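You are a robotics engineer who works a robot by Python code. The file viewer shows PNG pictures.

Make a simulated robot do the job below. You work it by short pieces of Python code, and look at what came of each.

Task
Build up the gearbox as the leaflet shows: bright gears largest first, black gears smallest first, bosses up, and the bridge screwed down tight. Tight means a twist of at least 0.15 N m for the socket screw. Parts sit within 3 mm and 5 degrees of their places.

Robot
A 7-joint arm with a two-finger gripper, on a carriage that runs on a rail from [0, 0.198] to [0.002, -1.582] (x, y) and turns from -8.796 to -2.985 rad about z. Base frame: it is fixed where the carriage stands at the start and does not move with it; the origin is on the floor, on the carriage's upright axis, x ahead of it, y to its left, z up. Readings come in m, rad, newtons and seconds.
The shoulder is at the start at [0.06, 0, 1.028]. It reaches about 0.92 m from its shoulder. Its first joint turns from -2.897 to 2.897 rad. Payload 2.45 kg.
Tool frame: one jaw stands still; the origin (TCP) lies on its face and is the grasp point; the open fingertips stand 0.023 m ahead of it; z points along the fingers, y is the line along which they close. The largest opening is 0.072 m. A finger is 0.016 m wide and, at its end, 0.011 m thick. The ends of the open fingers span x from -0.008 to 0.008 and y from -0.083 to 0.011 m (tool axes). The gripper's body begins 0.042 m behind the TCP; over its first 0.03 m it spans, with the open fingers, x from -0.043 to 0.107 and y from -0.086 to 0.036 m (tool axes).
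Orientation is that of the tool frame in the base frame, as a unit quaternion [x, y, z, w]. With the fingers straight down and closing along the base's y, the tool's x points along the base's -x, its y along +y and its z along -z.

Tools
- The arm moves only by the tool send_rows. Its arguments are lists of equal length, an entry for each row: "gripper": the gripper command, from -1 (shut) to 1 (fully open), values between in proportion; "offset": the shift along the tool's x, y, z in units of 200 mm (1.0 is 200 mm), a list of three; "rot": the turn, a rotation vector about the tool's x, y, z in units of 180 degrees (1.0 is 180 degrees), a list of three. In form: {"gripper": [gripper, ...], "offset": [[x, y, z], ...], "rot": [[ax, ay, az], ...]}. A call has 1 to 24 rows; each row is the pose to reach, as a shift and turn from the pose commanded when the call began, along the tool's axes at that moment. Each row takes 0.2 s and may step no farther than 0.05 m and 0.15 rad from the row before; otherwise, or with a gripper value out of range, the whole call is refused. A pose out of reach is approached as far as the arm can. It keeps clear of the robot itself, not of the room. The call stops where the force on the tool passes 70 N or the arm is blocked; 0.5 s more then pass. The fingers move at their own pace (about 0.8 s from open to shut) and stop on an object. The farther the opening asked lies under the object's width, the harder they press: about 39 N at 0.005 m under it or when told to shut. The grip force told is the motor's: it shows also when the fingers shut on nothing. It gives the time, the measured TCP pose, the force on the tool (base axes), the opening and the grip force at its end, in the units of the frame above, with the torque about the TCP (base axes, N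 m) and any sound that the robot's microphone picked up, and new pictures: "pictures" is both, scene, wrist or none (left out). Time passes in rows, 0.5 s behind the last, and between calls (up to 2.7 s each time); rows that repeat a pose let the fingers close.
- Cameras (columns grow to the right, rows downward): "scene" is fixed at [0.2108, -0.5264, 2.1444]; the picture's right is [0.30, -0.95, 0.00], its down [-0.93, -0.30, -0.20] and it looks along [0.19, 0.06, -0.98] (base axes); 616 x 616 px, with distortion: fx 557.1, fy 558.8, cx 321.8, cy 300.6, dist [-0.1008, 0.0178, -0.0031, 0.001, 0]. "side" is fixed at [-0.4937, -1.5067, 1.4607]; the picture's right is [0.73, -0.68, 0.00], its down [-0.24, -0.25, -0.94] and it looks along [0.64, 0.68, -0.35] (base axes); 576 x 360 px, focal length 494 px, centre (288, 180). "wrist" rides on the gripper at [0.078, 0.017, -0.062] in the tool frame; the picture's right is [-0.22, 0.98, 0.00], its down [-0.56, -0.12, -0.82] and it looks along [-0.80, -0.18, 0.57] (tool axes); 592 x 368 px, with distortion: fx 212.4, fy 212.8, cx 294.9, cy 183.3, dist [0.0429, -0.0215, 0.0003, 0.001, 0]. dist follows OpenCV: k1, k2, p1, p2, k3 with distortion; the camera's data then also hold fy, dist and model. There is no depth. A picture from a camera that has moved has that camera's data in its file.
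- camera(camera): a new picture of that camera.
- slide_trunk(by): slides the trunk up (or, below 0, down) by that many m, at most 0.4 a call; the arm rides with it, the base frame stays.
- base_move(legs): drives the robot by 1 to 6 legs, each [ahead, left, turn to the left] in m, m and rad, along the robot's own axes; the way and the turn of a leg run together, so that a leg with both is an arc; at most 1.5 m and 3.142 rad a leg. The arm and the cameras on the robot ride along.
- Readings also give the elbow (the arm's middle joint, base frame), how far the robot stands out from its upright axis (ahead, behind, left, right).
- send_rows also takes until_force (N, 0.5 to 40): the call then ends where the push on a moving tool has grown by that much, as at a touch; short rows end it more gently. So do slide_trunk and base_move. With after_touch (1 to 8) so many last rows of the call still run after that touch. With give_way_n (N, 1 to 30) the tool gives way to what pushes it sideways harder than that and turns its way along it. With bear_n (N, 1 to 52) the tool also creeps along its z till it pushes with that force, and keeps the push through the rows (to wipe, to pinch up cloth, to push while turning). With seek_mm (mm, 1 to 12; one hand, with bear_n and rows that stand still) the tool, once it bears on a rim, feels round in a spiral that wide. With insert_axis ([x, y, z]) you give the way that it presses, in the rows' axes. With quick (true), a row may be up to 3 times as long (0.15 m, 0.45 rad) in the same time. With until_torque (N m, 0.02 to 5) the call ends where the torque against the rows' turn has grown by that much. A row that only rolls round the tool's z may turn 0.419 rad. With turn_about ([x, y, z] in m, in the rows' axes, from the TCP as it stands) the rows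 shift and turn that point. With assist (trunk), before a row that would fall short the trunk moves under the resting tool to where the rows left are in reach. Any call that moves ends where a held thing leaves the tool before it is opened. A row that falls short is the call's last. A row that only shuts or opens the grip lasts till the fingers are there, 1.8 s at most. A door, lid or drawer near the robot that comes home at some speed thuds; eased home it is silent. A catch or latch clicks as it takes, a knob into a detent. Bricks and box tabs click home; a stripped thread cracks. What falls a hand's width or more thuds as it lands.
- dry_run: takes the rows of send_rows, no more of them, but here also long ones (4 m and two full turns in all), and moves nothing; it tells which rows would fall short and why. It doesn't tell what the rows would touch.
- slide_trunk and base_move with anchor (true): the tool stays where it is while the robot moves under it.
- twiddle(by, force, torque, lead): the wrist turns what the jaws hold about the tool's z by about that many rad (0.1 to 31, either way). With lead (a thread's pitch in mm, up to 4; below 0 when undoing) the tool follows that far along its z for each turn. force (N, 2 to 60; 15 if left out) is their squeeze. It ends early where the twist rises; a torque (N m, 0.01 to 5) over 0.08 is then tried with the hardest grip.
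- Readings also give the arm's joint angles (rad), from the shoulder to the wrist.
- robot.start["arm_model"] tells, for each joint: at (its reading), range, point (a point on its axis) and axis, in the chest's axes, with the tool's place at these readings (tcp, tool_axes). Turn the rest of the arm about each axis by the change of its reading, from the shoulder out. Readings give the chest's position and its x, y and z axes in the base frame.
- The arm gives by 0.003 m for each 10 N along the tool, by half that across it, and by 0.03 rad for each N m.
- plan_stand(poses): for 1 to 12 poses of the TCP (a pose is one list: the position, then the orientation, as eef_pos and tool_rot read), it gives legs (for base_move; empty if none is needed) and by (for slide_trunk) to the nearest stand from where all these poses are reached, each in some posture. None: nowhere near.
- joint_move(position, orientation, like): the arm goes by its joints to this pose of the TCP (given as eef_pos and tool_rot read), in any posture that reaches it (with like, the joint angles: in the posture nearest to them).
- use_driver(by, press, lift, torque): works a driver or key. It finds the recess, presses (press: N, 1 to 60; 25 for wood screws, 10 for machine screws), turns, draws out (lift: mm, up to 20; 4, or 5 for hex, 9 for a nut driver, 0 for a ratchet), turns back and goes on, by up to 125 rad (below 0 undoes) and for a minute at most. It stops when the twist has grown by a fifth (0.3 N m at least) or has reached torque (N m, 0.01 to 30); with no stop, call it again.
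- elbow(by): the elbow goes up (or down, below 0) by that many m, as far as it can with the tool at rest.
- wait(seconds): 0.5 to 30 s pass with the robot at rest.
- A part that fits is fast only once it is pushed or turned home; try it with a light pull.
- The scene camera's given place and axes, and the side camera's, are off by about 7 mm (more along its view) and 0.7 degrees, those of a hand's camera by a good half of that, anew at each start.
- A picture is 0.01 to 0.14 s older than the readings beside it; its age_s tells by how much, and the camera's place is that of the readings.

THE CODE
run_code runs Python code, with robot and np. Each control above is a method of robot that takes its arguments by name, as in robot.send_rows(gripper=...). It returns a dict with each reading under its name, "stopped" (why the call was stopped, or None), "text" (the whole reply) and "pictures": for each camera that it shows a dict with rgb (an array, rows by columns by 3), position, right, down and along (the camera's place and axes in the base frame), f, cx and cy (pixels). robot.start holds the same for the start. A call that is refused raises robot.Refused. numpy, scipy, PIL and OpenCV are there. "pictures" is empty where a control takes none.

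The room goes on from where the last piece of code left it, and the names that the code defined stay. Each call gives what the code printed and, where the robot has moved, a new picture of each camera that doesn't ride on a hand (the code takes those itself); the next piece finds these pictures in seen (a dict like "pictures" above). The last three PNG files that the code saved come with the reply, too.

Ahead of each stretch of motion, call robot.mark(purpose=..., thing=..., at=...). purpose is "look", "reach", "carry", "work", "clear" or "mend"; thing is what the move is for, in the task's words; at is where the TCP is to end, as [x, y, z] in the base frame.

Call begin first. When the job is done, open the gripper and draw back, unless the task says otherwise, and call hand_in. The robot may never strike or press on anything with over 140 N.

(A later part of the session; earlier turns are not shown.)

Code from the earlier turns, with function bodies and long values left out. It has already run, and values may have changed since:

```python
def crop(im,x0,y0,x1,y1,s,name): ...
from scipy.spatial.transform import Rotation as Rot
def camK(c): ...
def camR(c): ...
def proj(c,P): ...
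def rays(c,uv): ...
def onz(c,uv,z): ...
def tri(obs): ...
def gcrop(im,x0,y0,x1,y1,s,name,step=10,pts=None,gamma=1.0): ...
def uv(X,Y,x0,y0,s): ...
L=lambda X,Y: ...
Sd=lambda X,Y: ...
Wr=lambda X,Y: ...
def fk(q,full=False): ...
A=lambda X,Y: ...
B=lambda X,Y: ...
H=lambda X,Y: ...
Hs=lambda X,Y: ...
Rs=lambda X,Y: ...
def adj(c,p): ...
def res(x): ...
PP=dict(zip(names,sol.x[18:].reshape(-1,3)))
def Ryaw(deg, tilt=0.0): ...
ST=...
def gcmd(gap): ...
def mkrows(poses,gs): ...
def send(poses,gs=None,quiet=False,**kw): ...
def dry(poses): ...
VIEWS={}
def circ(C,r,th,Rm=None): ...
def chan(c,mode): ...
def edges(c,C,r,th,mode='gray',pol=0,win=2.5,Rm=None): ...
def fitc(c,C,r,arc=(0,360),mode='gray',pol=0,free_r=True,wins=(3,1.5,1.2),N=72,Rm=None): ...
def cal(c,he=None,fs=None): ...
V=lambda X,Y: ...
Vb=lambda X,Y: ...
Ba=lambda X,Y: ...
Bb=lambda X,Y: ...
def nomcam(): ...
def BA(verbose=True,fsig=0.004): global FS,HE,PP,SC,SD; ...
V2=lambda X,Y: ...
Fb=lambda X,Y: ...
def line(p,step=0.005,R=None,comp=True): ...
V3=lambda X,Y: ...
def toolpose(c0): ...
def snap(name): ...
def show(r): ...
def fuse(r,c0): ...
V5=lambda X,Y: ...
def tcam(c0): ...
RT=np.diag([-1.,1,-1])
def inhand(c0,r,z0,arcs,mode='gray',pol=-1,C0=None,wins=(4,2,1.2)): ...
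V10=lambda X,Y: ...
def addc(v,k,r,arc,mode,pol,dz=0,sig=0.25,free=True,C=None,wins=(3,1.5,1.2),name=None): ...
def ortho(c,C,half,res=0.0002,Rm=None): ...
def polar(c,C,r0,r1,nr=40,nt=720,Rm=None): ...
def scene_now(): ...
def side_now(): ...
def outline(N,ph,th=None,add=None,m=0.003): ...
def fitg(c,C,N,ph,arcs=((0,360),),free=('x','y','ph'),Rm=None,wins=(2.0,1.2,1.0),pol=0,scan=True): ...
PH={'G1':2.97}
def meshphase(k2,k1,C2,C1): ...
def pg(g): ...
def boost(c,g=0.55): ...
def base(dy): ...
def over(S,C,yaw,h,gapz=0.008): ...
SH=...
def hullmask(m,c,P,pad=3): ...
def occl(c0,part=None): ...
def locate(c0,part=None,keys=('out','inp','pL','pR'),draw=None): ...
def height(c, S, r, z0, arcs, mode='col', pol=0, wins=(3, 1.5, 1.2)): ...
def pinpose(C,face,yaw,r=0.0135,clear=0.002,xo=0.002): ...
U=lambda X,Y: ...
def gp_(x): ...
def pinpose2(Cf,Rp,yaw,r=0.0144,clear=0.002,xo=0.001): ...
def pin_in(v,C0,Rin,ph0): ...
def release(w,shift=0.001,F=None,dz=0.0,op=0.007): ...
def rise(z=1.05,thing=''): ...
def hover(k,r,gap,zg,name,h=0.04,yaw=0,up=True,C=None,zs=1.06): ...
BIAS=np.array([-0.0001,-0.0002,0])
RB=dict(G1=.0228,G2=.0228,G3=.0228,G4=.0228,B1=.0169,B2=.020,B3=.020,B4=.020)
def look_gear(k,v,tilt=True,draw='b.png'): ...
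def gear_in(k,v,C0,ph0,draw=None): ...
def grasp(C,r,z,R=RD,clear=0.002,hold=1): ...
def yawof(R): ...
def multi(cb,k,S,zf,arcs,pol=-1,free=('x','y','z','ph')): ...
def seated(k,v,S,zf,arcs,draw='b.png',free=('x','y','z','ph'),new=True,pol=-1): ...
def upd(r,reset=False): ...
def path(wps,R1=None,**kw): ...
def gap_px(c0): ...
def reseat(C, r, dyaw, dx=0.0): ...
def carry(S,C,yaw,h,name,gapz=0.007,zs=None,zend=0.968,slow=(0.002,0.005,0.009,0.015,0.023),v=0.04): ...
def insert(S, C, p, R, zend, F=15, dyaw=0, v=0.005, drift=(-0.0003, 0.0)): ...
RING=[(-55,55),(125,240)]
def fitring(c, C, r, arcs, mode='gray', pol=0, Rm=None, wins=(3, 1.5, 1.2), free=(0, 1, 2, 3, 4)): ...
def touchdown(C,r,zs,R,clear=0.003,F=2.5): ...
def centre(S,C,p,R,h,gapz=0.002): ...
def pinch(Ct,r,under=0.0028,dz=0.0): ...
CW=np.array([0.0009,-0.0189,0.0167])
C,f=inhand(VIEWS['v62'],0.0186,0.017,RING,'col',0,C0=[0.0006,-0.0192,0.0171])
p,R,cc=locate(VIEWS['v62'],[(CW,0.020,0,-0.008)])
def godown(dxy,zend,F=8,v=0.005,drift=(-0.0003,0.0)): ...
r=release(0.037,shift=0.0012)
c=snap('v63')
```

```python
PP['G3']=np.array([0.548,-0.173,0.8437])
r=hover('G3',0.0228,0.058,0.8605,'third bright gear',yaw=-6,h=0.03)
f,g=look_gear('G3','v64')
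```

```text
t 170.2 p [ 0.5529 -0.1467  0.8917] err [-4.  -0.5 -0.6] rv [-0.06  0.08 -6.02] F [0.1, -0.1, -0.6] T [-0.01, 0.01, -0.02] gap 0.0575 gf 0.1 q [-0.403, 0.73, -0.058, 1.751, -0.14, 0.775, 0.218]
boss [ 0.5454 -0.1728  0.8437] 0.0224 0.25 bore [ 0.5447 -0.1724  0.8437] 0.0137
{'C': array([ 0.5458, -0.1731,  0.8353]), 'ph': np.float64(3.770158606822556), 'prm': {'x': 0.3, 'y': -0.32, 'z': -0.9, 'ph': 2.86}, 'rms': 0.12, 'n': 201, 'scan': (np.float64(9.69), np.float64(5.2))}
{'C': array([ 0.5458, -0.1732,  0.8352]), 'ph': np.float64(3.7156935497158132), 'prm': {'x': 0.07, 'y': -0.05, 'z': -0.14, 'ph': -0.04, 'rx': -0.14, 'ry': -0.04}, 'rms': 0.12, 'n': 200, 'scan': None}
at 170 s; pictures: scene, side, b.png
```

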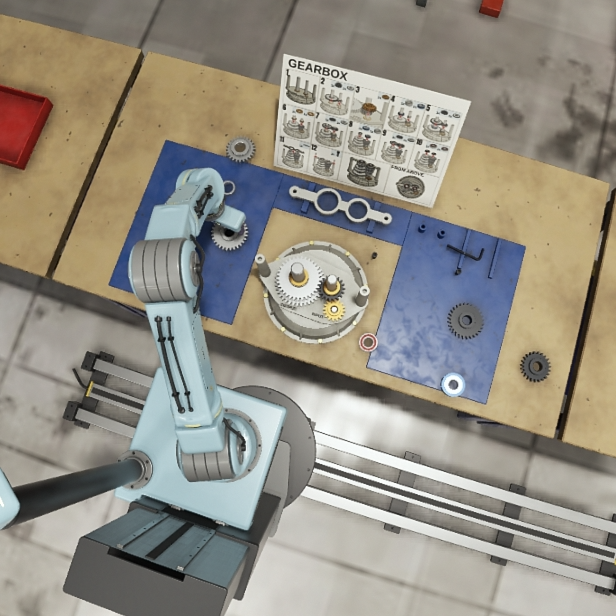

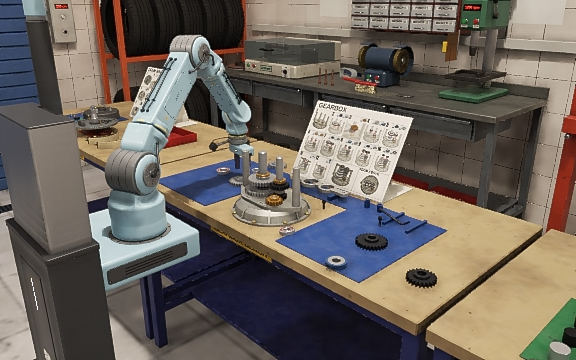

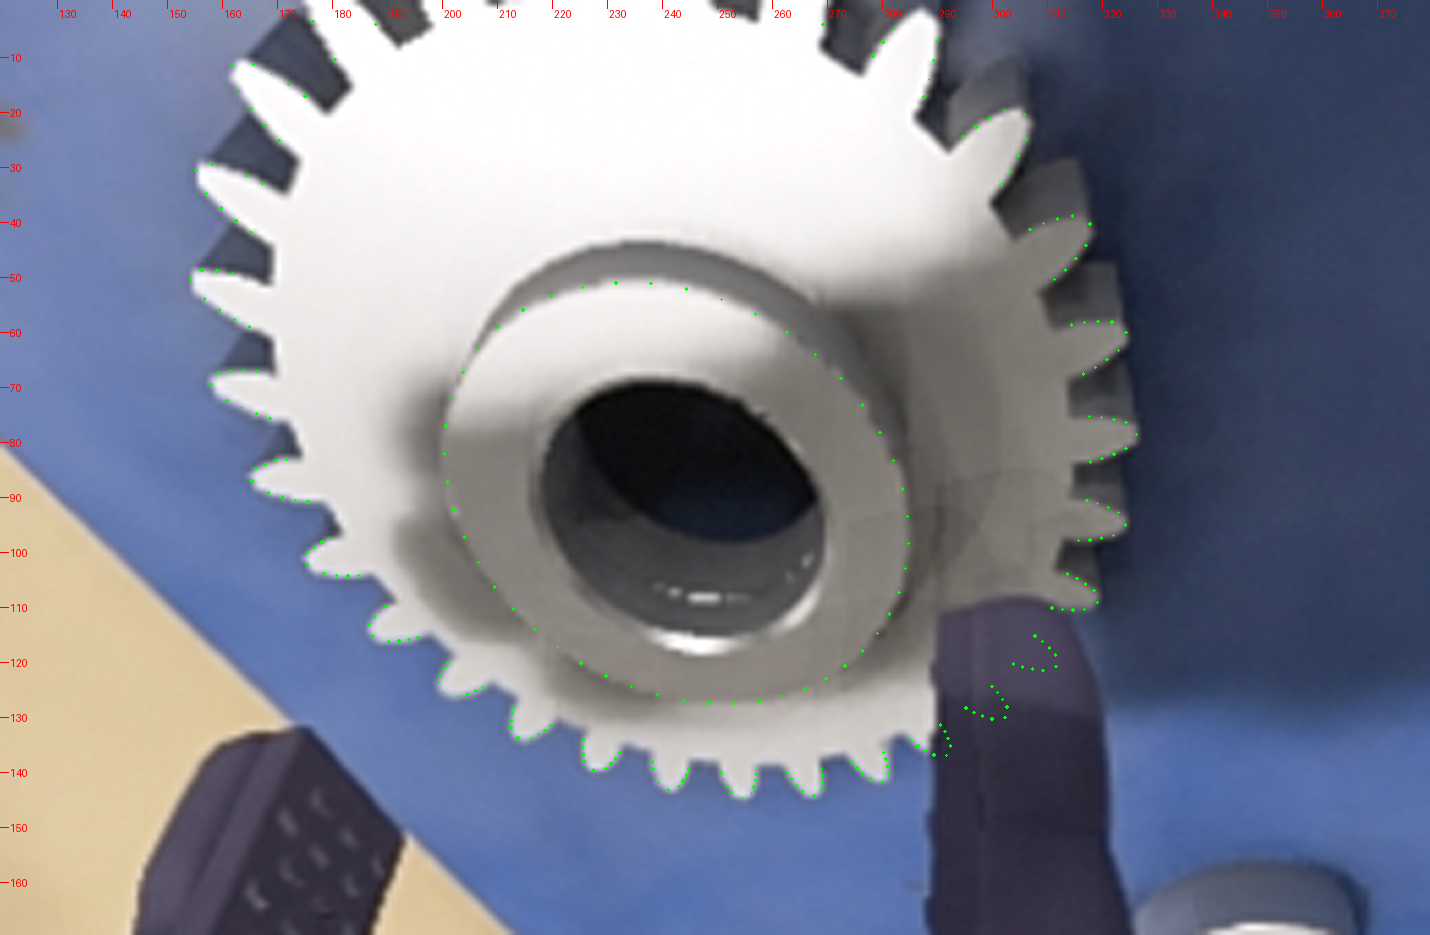

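```python
def geartouch(k,g,R,v1,v2,under=0.0055):
    ST['ep']=ST['p']-ST['cp']; rb=RB[k]
    r=touchdown(g['C'],rb,g['C'][2],R,clear=0.003)
    c=snap(v1); C0=ST['R'].T@(g['C']-ST['p']); ph0=g['ph']-yawof(ST['R'])
    gi=gear_in(k,v1,C0,ph0,'a.png')
    assert r['stopped'] and gi['C'][1]<-rb-0.0003 and gi['C'][2]<0.026
    r=pinch(gi['C'],rb-0.0003,under=under)
    c=snap(v2); gi=gear_in(k,v2,np.array([0,-rb,gi['C'][2]]),gi['ph'],'b.png')
    return gi
gi=geartouch('G3',g,Ryaw(-6),'v65','v66')
```

```text
t 172.7 p [ 0.5496 -0.1477  0.8606] err [-4.  -0.5 -0.6] rv [-0.02  0.01 -6.  ] F [0.0, 0.2, 0.8] T [0.0, -0.02, 0.01] gap 0.0575 gf 0.1 q [-0.401, 0.778, -0.052, 1.775, -0.112, 0.686, 0.239]
   > stopped in row 10: the force on the tool changed by as much as was asked; the commanded pose now lies on the row's line, as far along as the tool got
{'C': array([ 0.    , -0.0256,  0.0242]), 'ph': np.float64(-2.6956281151407504), 'prm': {'x': 1.15, 'y': 0.09, 'z': 1.09, 'ph': -0.04}, 'rms': 0.13, 'n': 177, 'scan': None}
  boss far arc [-0.0006 -0.026   0.0242] 0.16
t 174.6 p [ 0.5501 -0.1504  0.8613] err [-3.2 -0.4  0. ] rv [-0.01  0.02 -6.01] F [0.02, 0.34, -0.11] T [-0.01, 0.0, 0.01] gap 0.0455 gf 38.6 q [-0.394, 0.777, -0.051, 1.778, -0.11, 0.682, 0.234]
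{'C': array([ 0.0004, -0.0233,  0.0243]), 'ph': np.float64(-2.679721261386624), 'prm': {'x': -0.37, 'y': -0.49, 'z': -0.01, 'ph': 0.01}, 'rms': 0.13, 'n': 173, 'scan': None}
  boss far arc [-0.0001 -0.0237  0.0243] 0.16
at 175 s; pictures: scene, side, a.png, b.png
```

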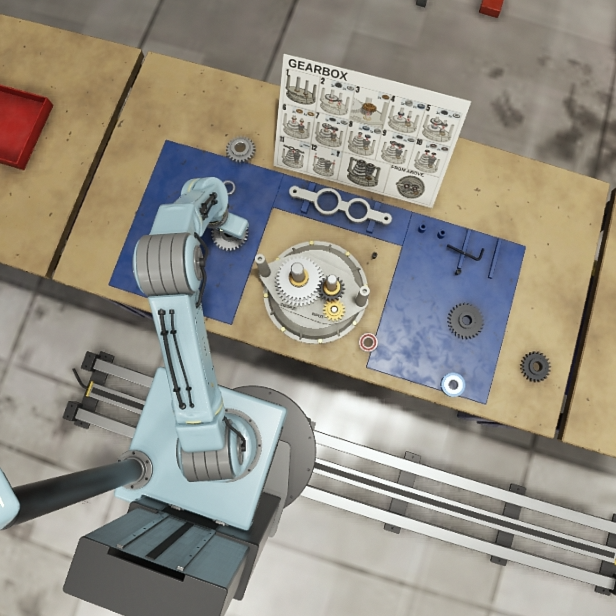

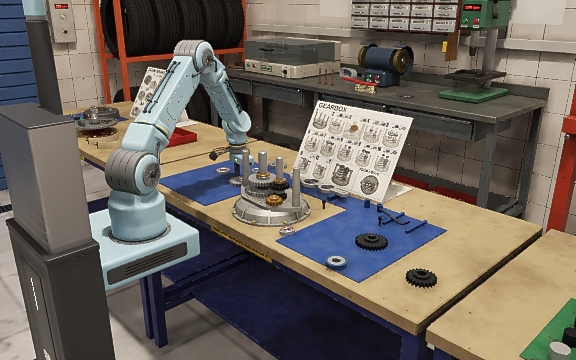

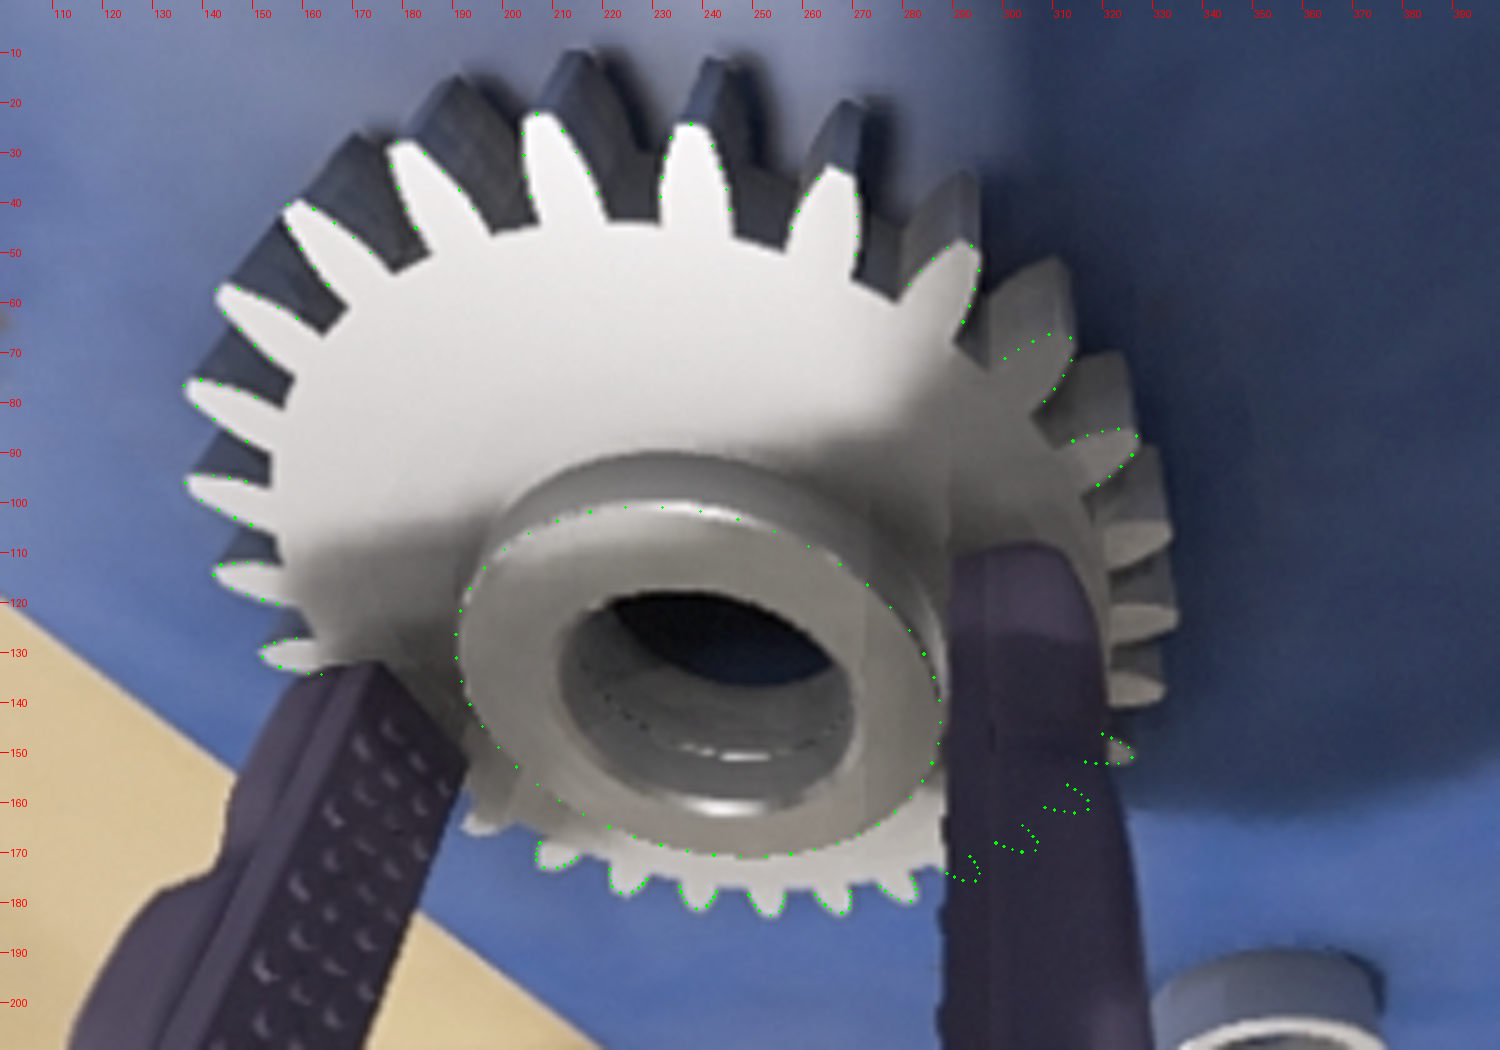

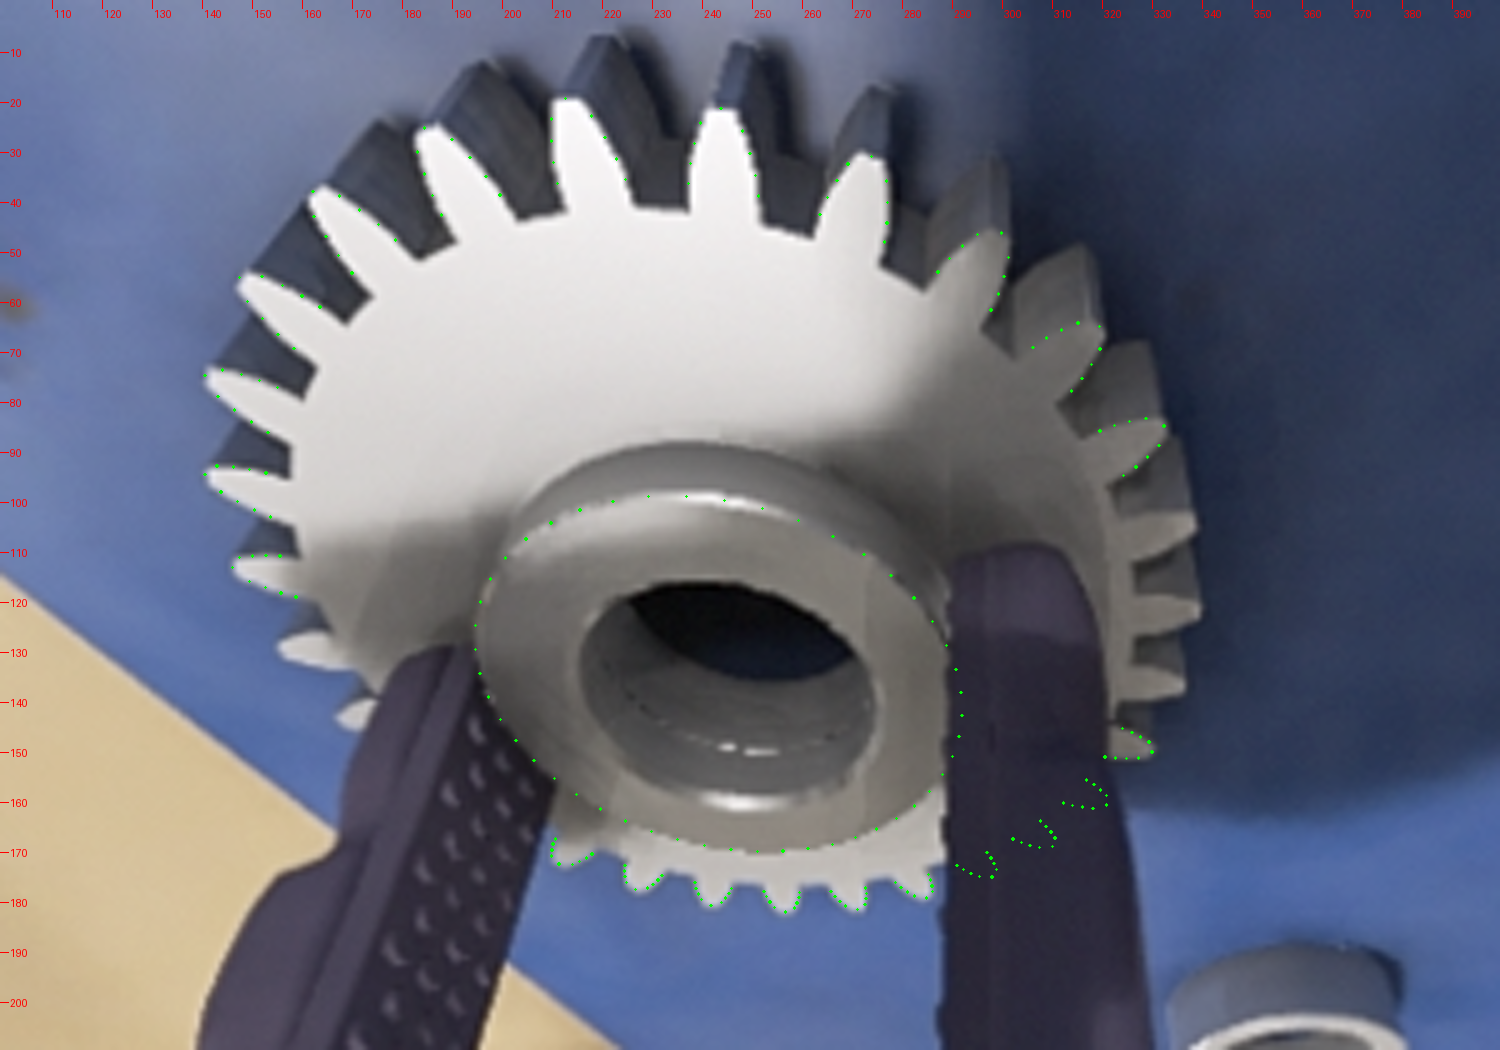

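```python
CG=gi['C'].copy(); ph=gi['ph']
ST['ep']=np.array([-0.005,-0.0003,-0.001])
r=carry(SH['out']+BIAS,CG,-6,0.013,'third bright gear',gapz=0.006); assert not r['stopped']
c=snap('v67'); gi=gear_in('G3','v67',CG,ph)
p,R,cc=locate(VIEWS['v67'],[(CG,0.048,0,0.013),(CG,0.024,0,-0.008)],draw='a.png'); print(p+R@CG-SH['out'])
```

```text
19 rows
t 178.7 p [ 0.4731 -0.3609  1.0486] err [-6.1 -0.4 -2.2] rv [-0.02 -0.04 -5.98] F [-0.1, 0.4, -6.3] T [0.15, 0.01, 0.03] gap 0.0455 gf 38.6 q [-0.073, 0.262, -0.162, 2.016, -0.216, 1.012, -0.284]
{'C': array([ 0.0003, -0.0233,  0.0243]), 'ph': np.float64(-2.6701708130384265), 'prm': {'x': 0.05, 'y': 0.01, 'z': -0.08, 'ph': 0.01}, 'rms': 0.13, 'n': 166, 'scan': None}
  boss far arc [-0.0002 -0.0237  0.0243] 0.16
locate: shift mm [-0.42 -0.67  0.16] rot [-0.03  0.01 -0.01] [('inp', 57), ('inp', 15), ('pL', 79), ('pR', 90)] med px 0.13
[-0.0016 -0.001   0.018 ]
at 179 s; pictures: scene, side, a.png
```

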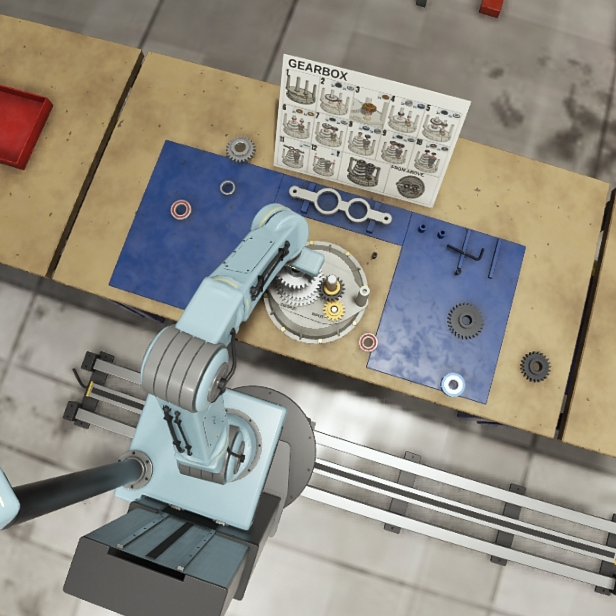

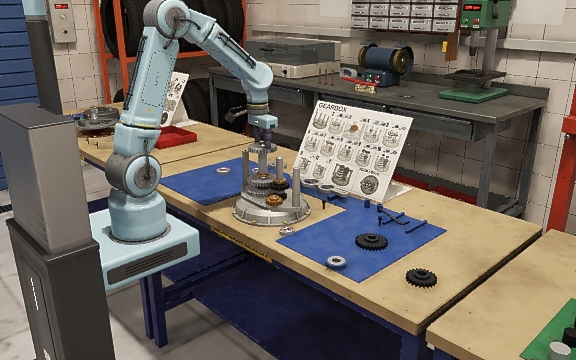

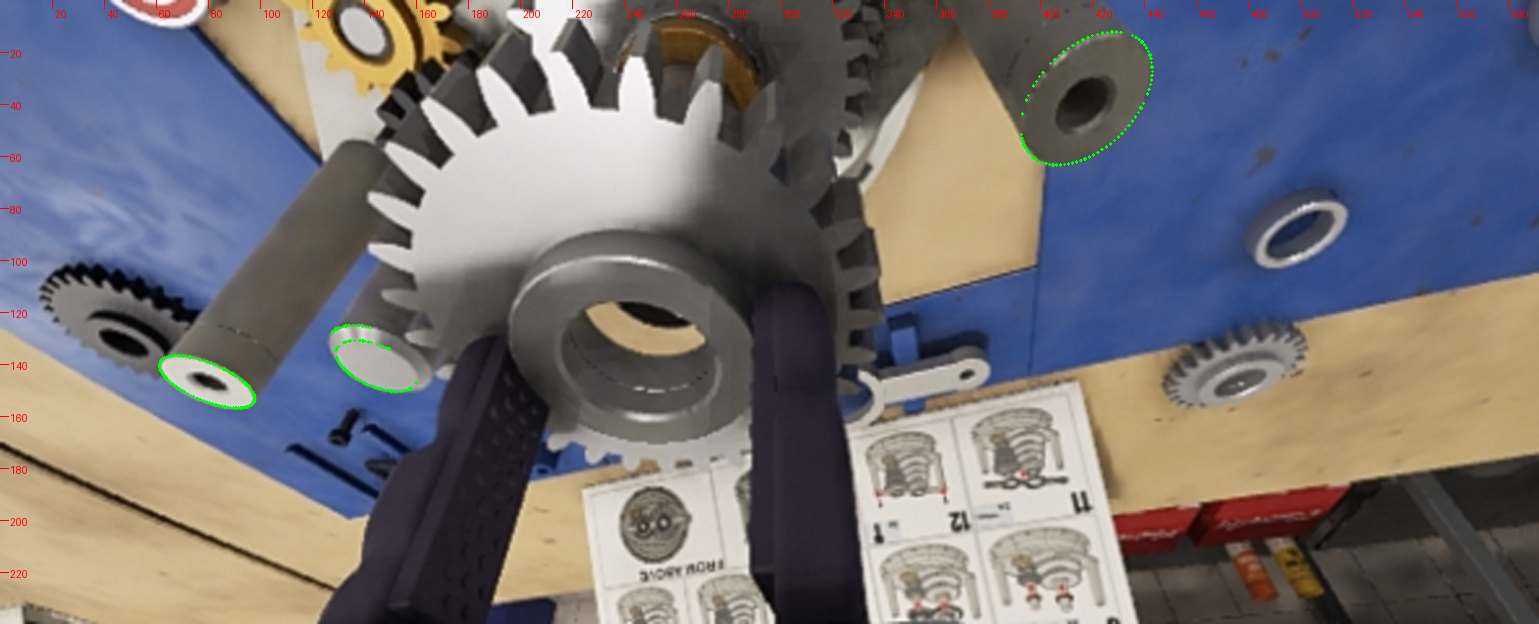

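```python
BIAS=np.array([-0.0001,-0.0001,0]); ST['ep']=p-ST['cp']
r=insert(SH['out'],CG,p,R,0.9698,F=14)
c=snap('v68'); gi=gear_in('G3','v68',CG,ph,'b.png'); print('face z',(ST['p']+ST['R']@gi['C']))
```

```text
correction [1.4669 0.8662]
t 182.5 p [ 0.4739 -0.3594  0.9717] err [-6.5  0.3 -0.2] rv [-0.02 -0.1  -5.97] F [-1.7, 0.2, 0.3] T [0.09, 0.06, -0.01] gap 0.0455 gf 38.4 q [-0.054, 0.389, -0.141, 2.112, -0.105, 0.747, -0.234]
{'C': array([ 0.0003, -0.0233,  0.0243]), 'ph': np.float64(-2.595097004079184), 'prm': {'x': 0.07, 'y': 0.0, 'z': -0.01, 'ph': 0.06}, 'rms': 0.13, 'n': 138, 'scan': None}
  boss far arc [-0.0001 -0.0238  0.0243] 0.15
face z [ 0.4712 -0.3825  0.9474]
at 183 s; pictures: scene, side, b.png
```

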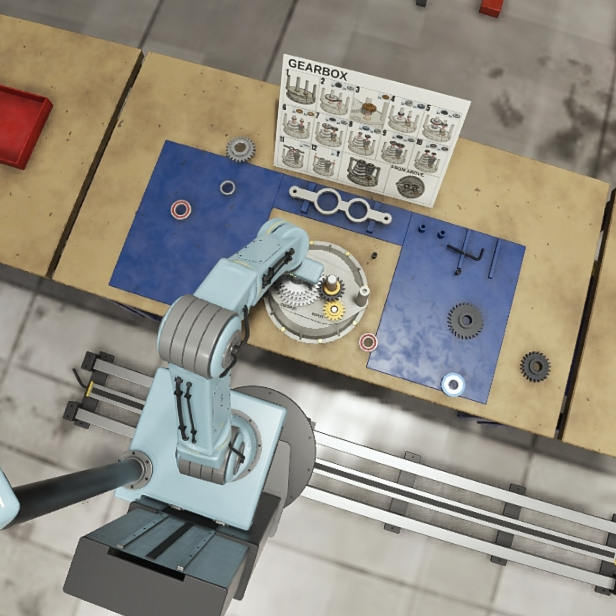

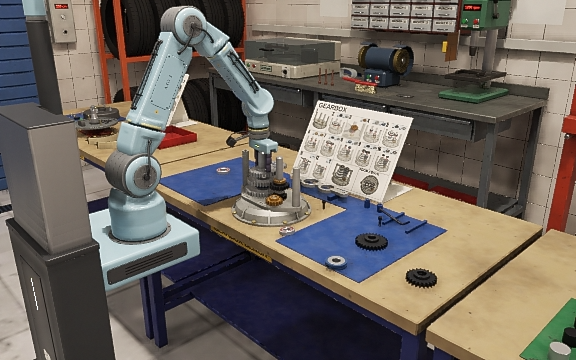

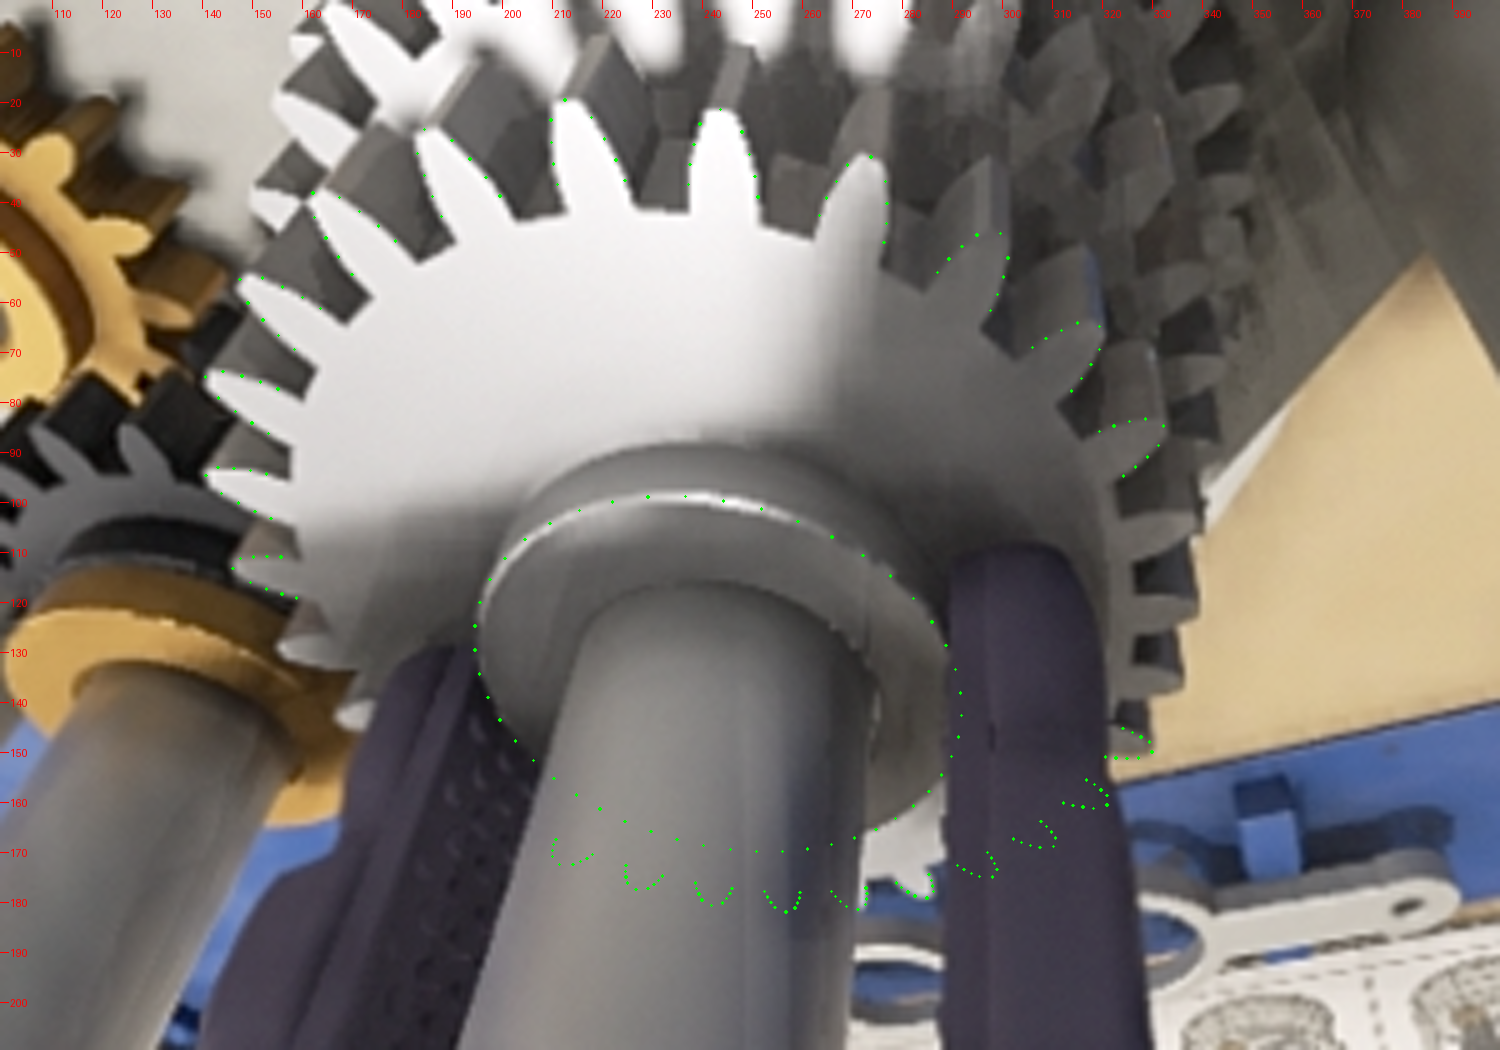

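```python
robot.mark(purpose='clear',thing='third bright gear',at=[float(x) for x in ST['p']])
r=release(0.046,shift=0.0012,F=[0,0,0])
g=seated('G3','v69',SH['out'],0.947,[(90,290)]); PH['G3']=g['ph']; print(PH, meshphase('B3','G3',SH['inp'],SH['out']))
sc=scene_now()
gb=fitg(sc,[0.453,-0.985,0.8335],23,0,[(0,360)],free=('x','y','ph'),pol=0); pg(gb)
def poseof(p,R): return [float(x) for x in p]+[float(x) for x in Rot.from_matrix(R).as_quat()]
print(robot.plan_stand(poses=[poseof([0.453,-0.965,0.857],Ryaw(0)),poseof([0.453,-0.965,1.06],Ryaw(0)),poseof([0.656,-0.11,0.848],Ryaw(0)),poseof([0.656,-0.11,1.06],Ryaw(0)),poseof([0.352,-0.77,0.848],Ryaw(0))])['text'])
```

```text
t 183.2 p [ 0.4749 -0.3581  0.9711] err [-5.6  0.3 -0.8] rv [-0.03 -0.12 -6.01] F [-2.1, -1.4, 4.8] T [-0.03, 0.09, -0.02] gap 0.0527 gf 0.1 q [-0.059, 0.393, -0.141, 2.108, -0.106, 0.749, -0.229]
{'C': array([ 0.4716, -0.3829,  0.9468]), 'ph': np.float64(3.786120009872378), 'prm': {'x': 0.01, 'y': -0.01, 'z': -0.02, 'ph': -0.0}, 'rms': 0.13, 'n': 131, 'scan': None}
{'G1': 2.93, 'B1': 3.3, 'G2': -0.41, 'G3': np.float64(3.786120009872378)} -4.773803490708665
{'C': array([ 0.451 , -0.9834,  0.8335]), 'ph': np.float64(6.817846594288166), 'prm': {'x': -2.0, 'y': 1.63, 'ph': 4.11}, 'rms': 0.27, 'n': 173, 'scan': (np.float64(8.39), np.float64(8.34))}
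legs: None
by: None
at 183 s; pictures: scene, side, b.png
```

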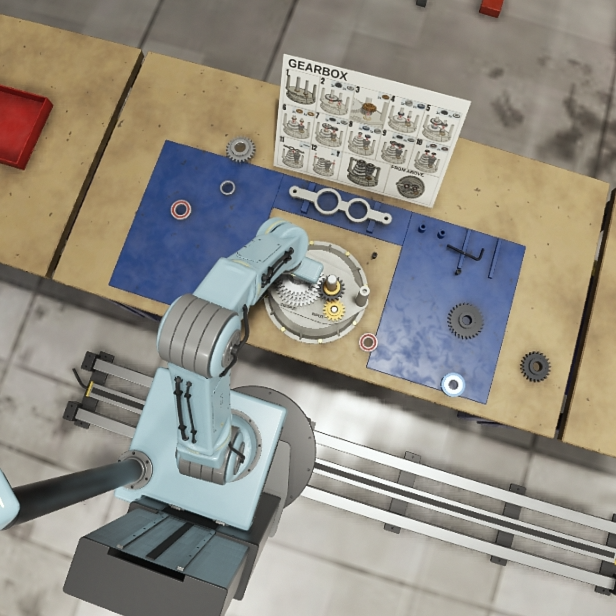

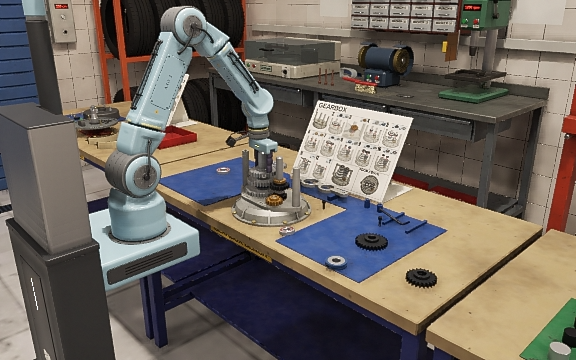

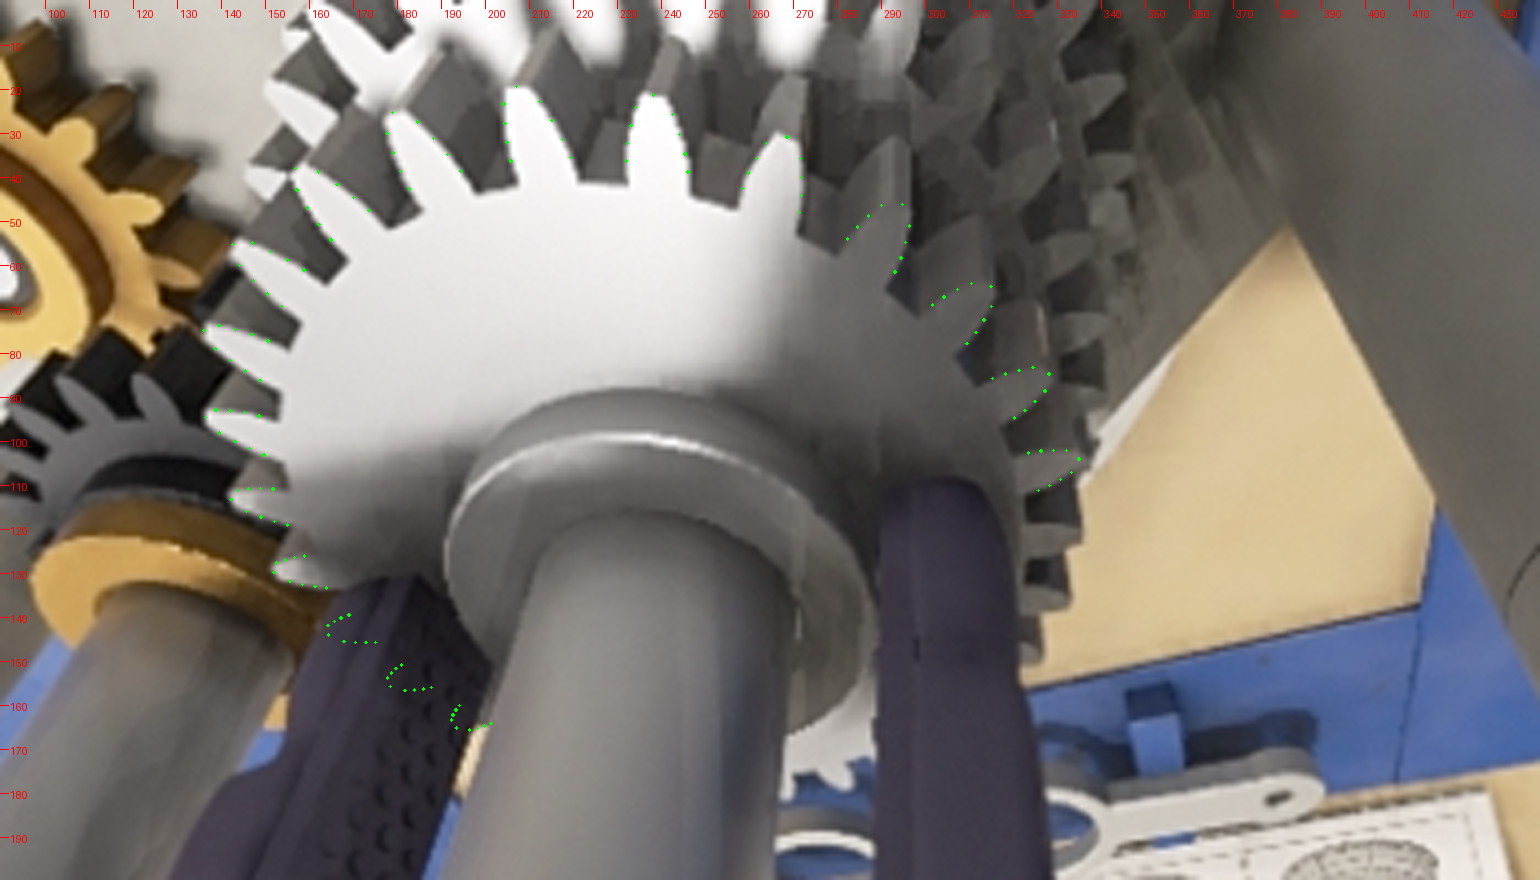

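```python
import io,contextlib
def reach(p,R,dy):
    sh=np.array([0,-dy,0]); top=np.array([0.474,-0.36,1.07])
    with contextlib.redirect_stdout(io.StringIO()):
        r=dry([(top,ST['cR']),(np.array([p[0],p[1],1.05])+sh,R),(np.array(p)+sh,R)])
    return r['text'][:160].replace('\n',' ')
for dy in (0,-0.06,-0.12):
    for k,p in dict(B3=[0.453,-0.965,0.857],spL=[0.656,-0.11,0.848],blueS=[0.352,-0.77,0.848],B4=[0.51,-0.77,0.86]).items():
        print(dy,k,reach(p,Ryaw(-6),dy))
for dy in (0.0,0.05,0.1,0.2):
    for yw in (0,45,90):
        R=Ryaw(yw); print(dy,yw,'G4',reach(np.array([0.772,-0.124,0.858])+R[:,1]*0.026,R,dy))
```

```text
0 B3 would fall short: row 2, 3 (row 2: the arm is stretched; short by 0.035 m and 0.0 rad; no clear posture reaches the last pose from here; it does with the tool t
0 spL every row is in reach
0 blueS every row is in reach
0 B4 every row is in reach
-0.06 B3 every row is in reach
-0.06 spL every row is in reach
-0.06 blueS every row is in reach
-0.06 B4 every row is in reach
-0.12 B3 every row is in reach
-0.12 spL every row is in reach
-0.12 blueS every row is in reach
-0.12 B4 every row is in reach
0.0 0 G4 would fall short: row 2, 3 (row 2: the arm is stretched; short by 0.042 m and 0.017 rad; no clear posture reaches the last pose from here; it does with the tool
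0.0 45 G4 would fall short: row 2, 3 (row 2: the arm is stretched; short by 0.02 m and 0.052 rad; another posture of the arm reaches the last pose; with assist the robot 
0.0 90 G4 would fall short: row 2 (row 2: the arm is stretched; short by 0.005 m and 0.017 rad; another posture of the arm reaches the last pose; with assist the robot lo
0.05 0 G4 would fall short: row 2, 3 (row 2: the arm is stretched; short by 0.024 m and 0.0 rad; another posture of the arm reaches the last pose; with assist the robot l
0.05 45 G4 every row is in reach
0.05 90 G4 every row is in reach
0.1 0 G4 would fall short: row 2 (row 2: the arm is stretched; short by 0.011 m and 0.0 rad; another posture of the arm reaches the last pose; with assist the robot look
0.1 45 G4 every row is in reach
0.1 90 G4 every row is in reach
0.2 0 G4 every row is in reach
0.2 45 G4 every row is in reach
0.2 90 G4 every row is in reach
at 183 s; pictures: scene, side
```

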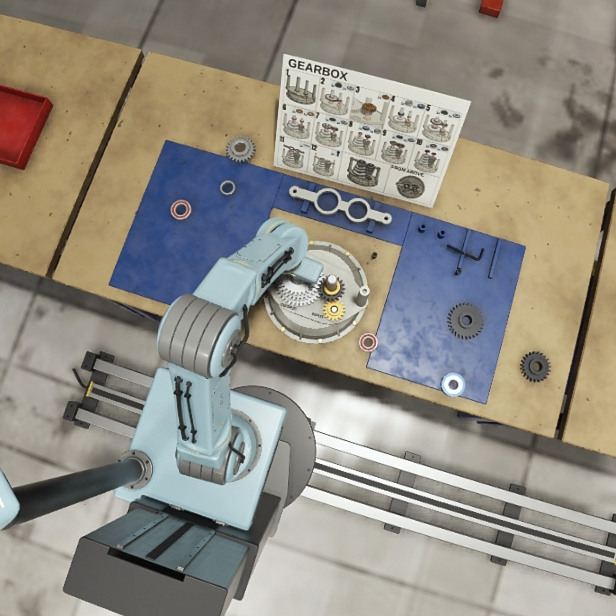

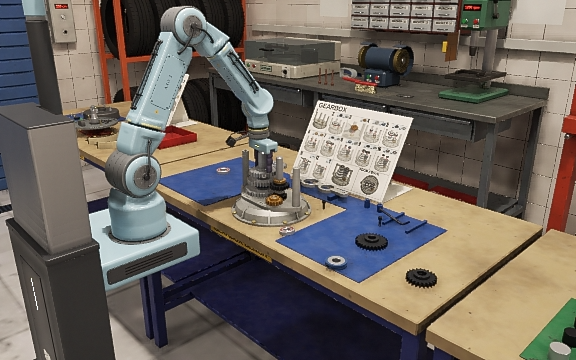

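```python
rise(1.05,'third bright gear')
PP['B3']=np.array([0.452,-0.984,0.8405])
robot.mark(purpose='reach',thing='third black gear',at=[0.452,-0.961,0.857])
base(-0.112)
print(ST['ep'],ST['p'],ST['cp'])
r=hover('B3',0.020,0.052,0.857,'third black gear',yaw=-6,h=0.03)
f,g=look_gear('B3','v70')
```

```text
t 184.7 p [ 0.4733 -0.3592  1.0495] err [-7.8 -1.3 -1.6] rv [-0.07 -0.16 -6.  ] F [0.0, -0.6, 0.1] T [0.01, 0.0, -0.01] gap 0.0527 gf 0.0 q [-0.072, 0.26, -0.155, 2.011, -0.222, 1.016, -0.276]
t 186.0 p [ 0.4739 -0.471   1.0496] err [-6.7 -0.7 -1.3] rv [ 0.01 -0.19 -6.07] F [1.0, 0.4, 0.3] T [-0.01, 0.01, 0.0] gap 0.0527 gf 0.0 q [-0.072, 0.262, -0.155, 2.011, -0.22, 1.016, -0.276]
[0.0005, -0.4468, 1.0281] [1.0, 0.0004, 0.0]
[-0.0067 -0.0007 -0.0013] [ 0.4739 -0.471   1.0496] [ 0.4806 -0.4704  1.0509]
t 189.5 p [ 0.4518 -0.9584  0.8865] err [-9.4  1.1 -1.9] rv [-0.01 -0.09 -6.03] F [-0.4, -0.5, -0.2] T [0.04, -0.03, -0.01] gap 0.0527 gf 0.1 q [0.824, 0.981, -0.185, 1.215, -0.115, 1.126, -1.237]
boss [ 0.453  -0.9831  0.8405] 0.0196 0.17 bore [ 0.4527 -0.9828  0.8405] 0.0109
{'C': array([ 0.4542, -0.984 ,  0.831 ]), 'ph': np.float64(4.2346802247851505), 'prm': {'x': 1.18, 'y': -0.93, 'z': -2.03, 'ph': 2.55}, 'rms': 0.13, 'n': 177, 'scan': (np.float64(5.98), np.float64(3.82))}
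{'C': array([ 0.454 , -0.9839,  0.8312]), 'ph': np.float64(4.20834797973708), 'prm': {'x': -0.15, 'y': 0.13, 'z': 0.22, 'ph': -0.02, 'rx': 0.06, 'ry': 0.25}, 'rms': 0.13, 'n': 174, 'scan': None}
at 189 s; pictures: scene, side, b.png
```

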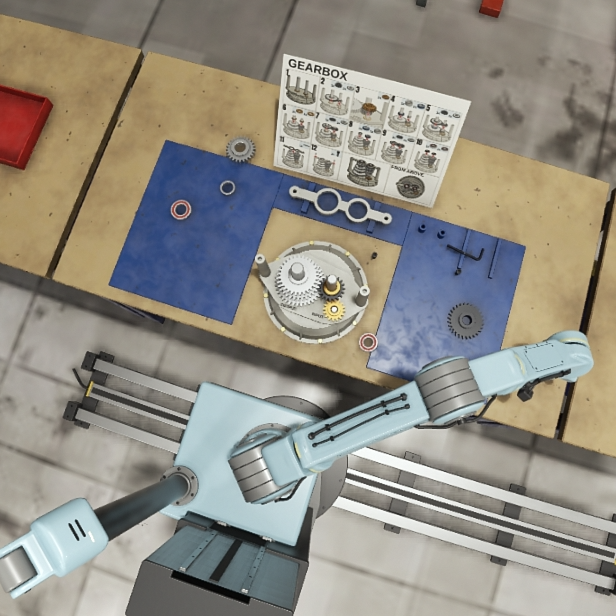

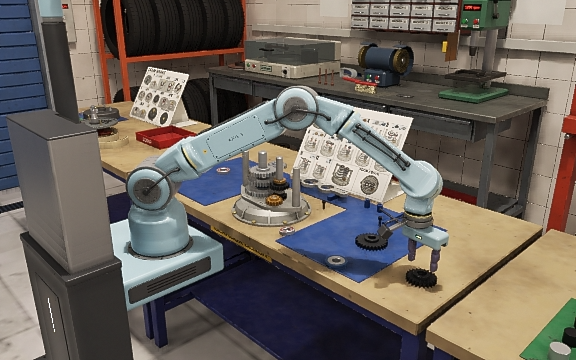

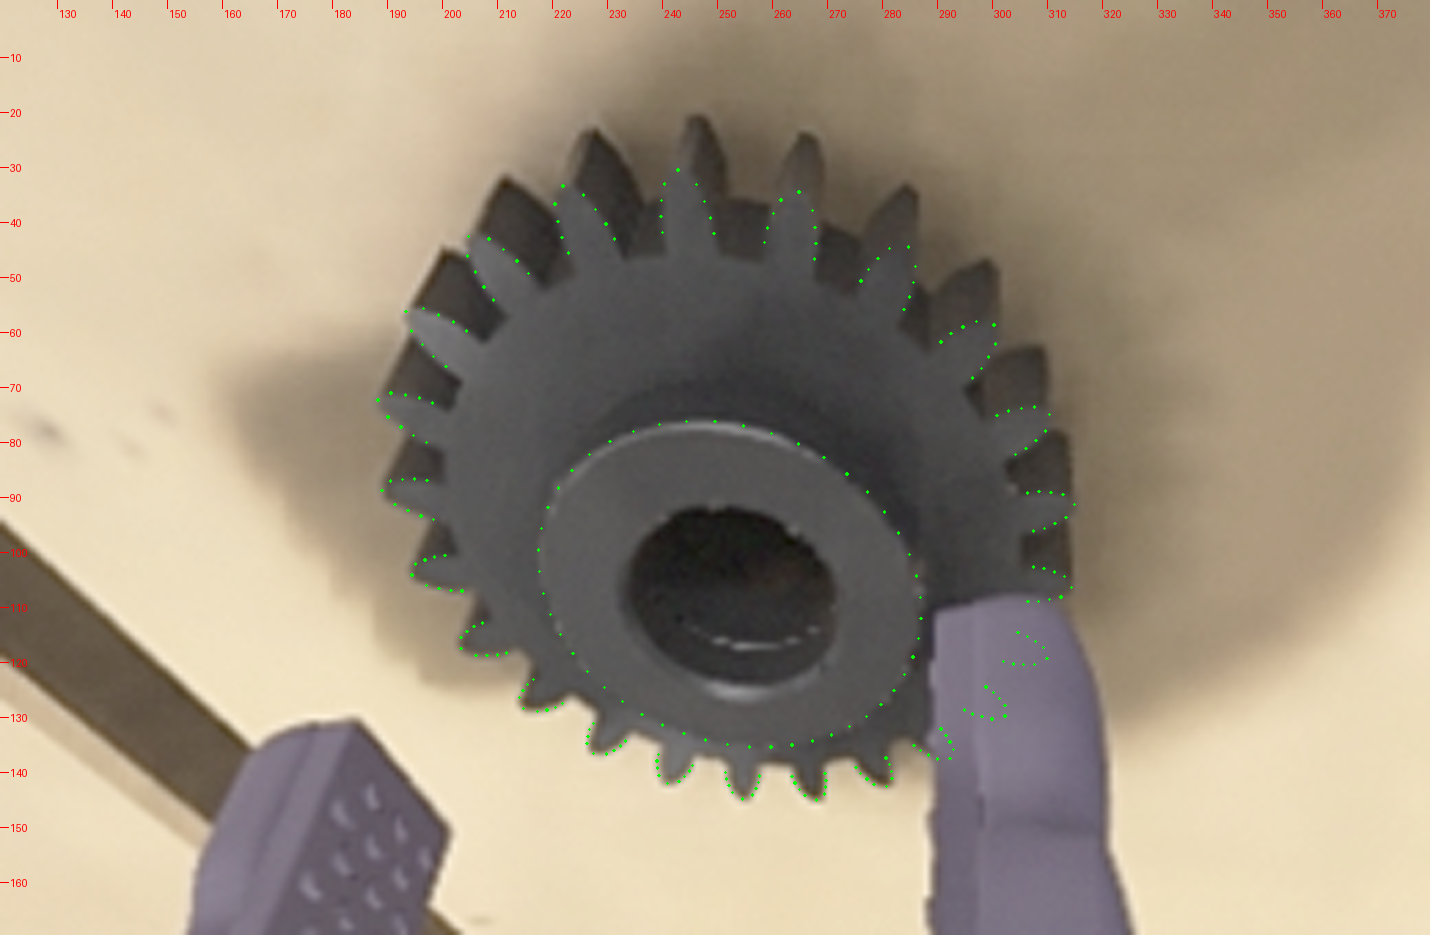

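```python
gi=geartouch('B3',g,Ryaw(-6),'v71','v72')
need=meshphase('B3','G3',SH['inp'],SH['out']); pit=360/23
yw=(need-gi['ph']+6+pit/2)%pit-pit/2-6; print(need,yw)
```

```text
t 191.9 p [ 0.4571 -0.9627  0.8554] err [-9.4  1.1 -1.9] rv [-0.03 -0.09 -6.02] F [-0.6, -0.3, 1.3] T [-0.02, -0.01, -0.03] gap 0.0527 gf 0.0 q [0.827, 1.042, -0.178, 1.183, -0.099, 1.087, -1.222]
   > stopped in row 10: the force on the tool changed by as much as was asked; the commanded pose now lies on the row's line, as far along as the tool got
{'C': array([ 0.0008, -0.0218,  0.0246]), 'ph': np.float64(-5.271617593044261), 'prm': {'x': -0.04, 'y': -0.31, 'z': -0.16, 'ph': 0.08}, 'rms': 0.23, 'n': 129, 'scan': None}
  boss far arc [-0.     -0.0228  0.0246] 0.33
t 193.6 p [ 0.4561 -0.9645  0.8553] err [-9.5  1.1 -2. ] rv [-0.03 -0.08 -6.02] F [0.09, -0.26, 0.05] T [0.07, -0.03, 0.02] gap 0.039 gf 38.3 q [0.831, 1.044, -0.178, 1.178, -0.105, 1.094, -1.225]
{'C': array([ 0.0002, -0.02  ,  0.0246]), 'ph': np.float64(-5.612363371142097), 'prm': {'x': -0.16, 'y': 0.01, 'z': -0.01, 'ph': -0.21}, 'rms': 0.15, 'n': 125, 'scan': None}
  boss far arc [-0.0012 -0.021   0.0246] 0.24
-4.773803490708665 0.838559880433432
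at 194 s; pictures: scene, side, a.png, b.png
```

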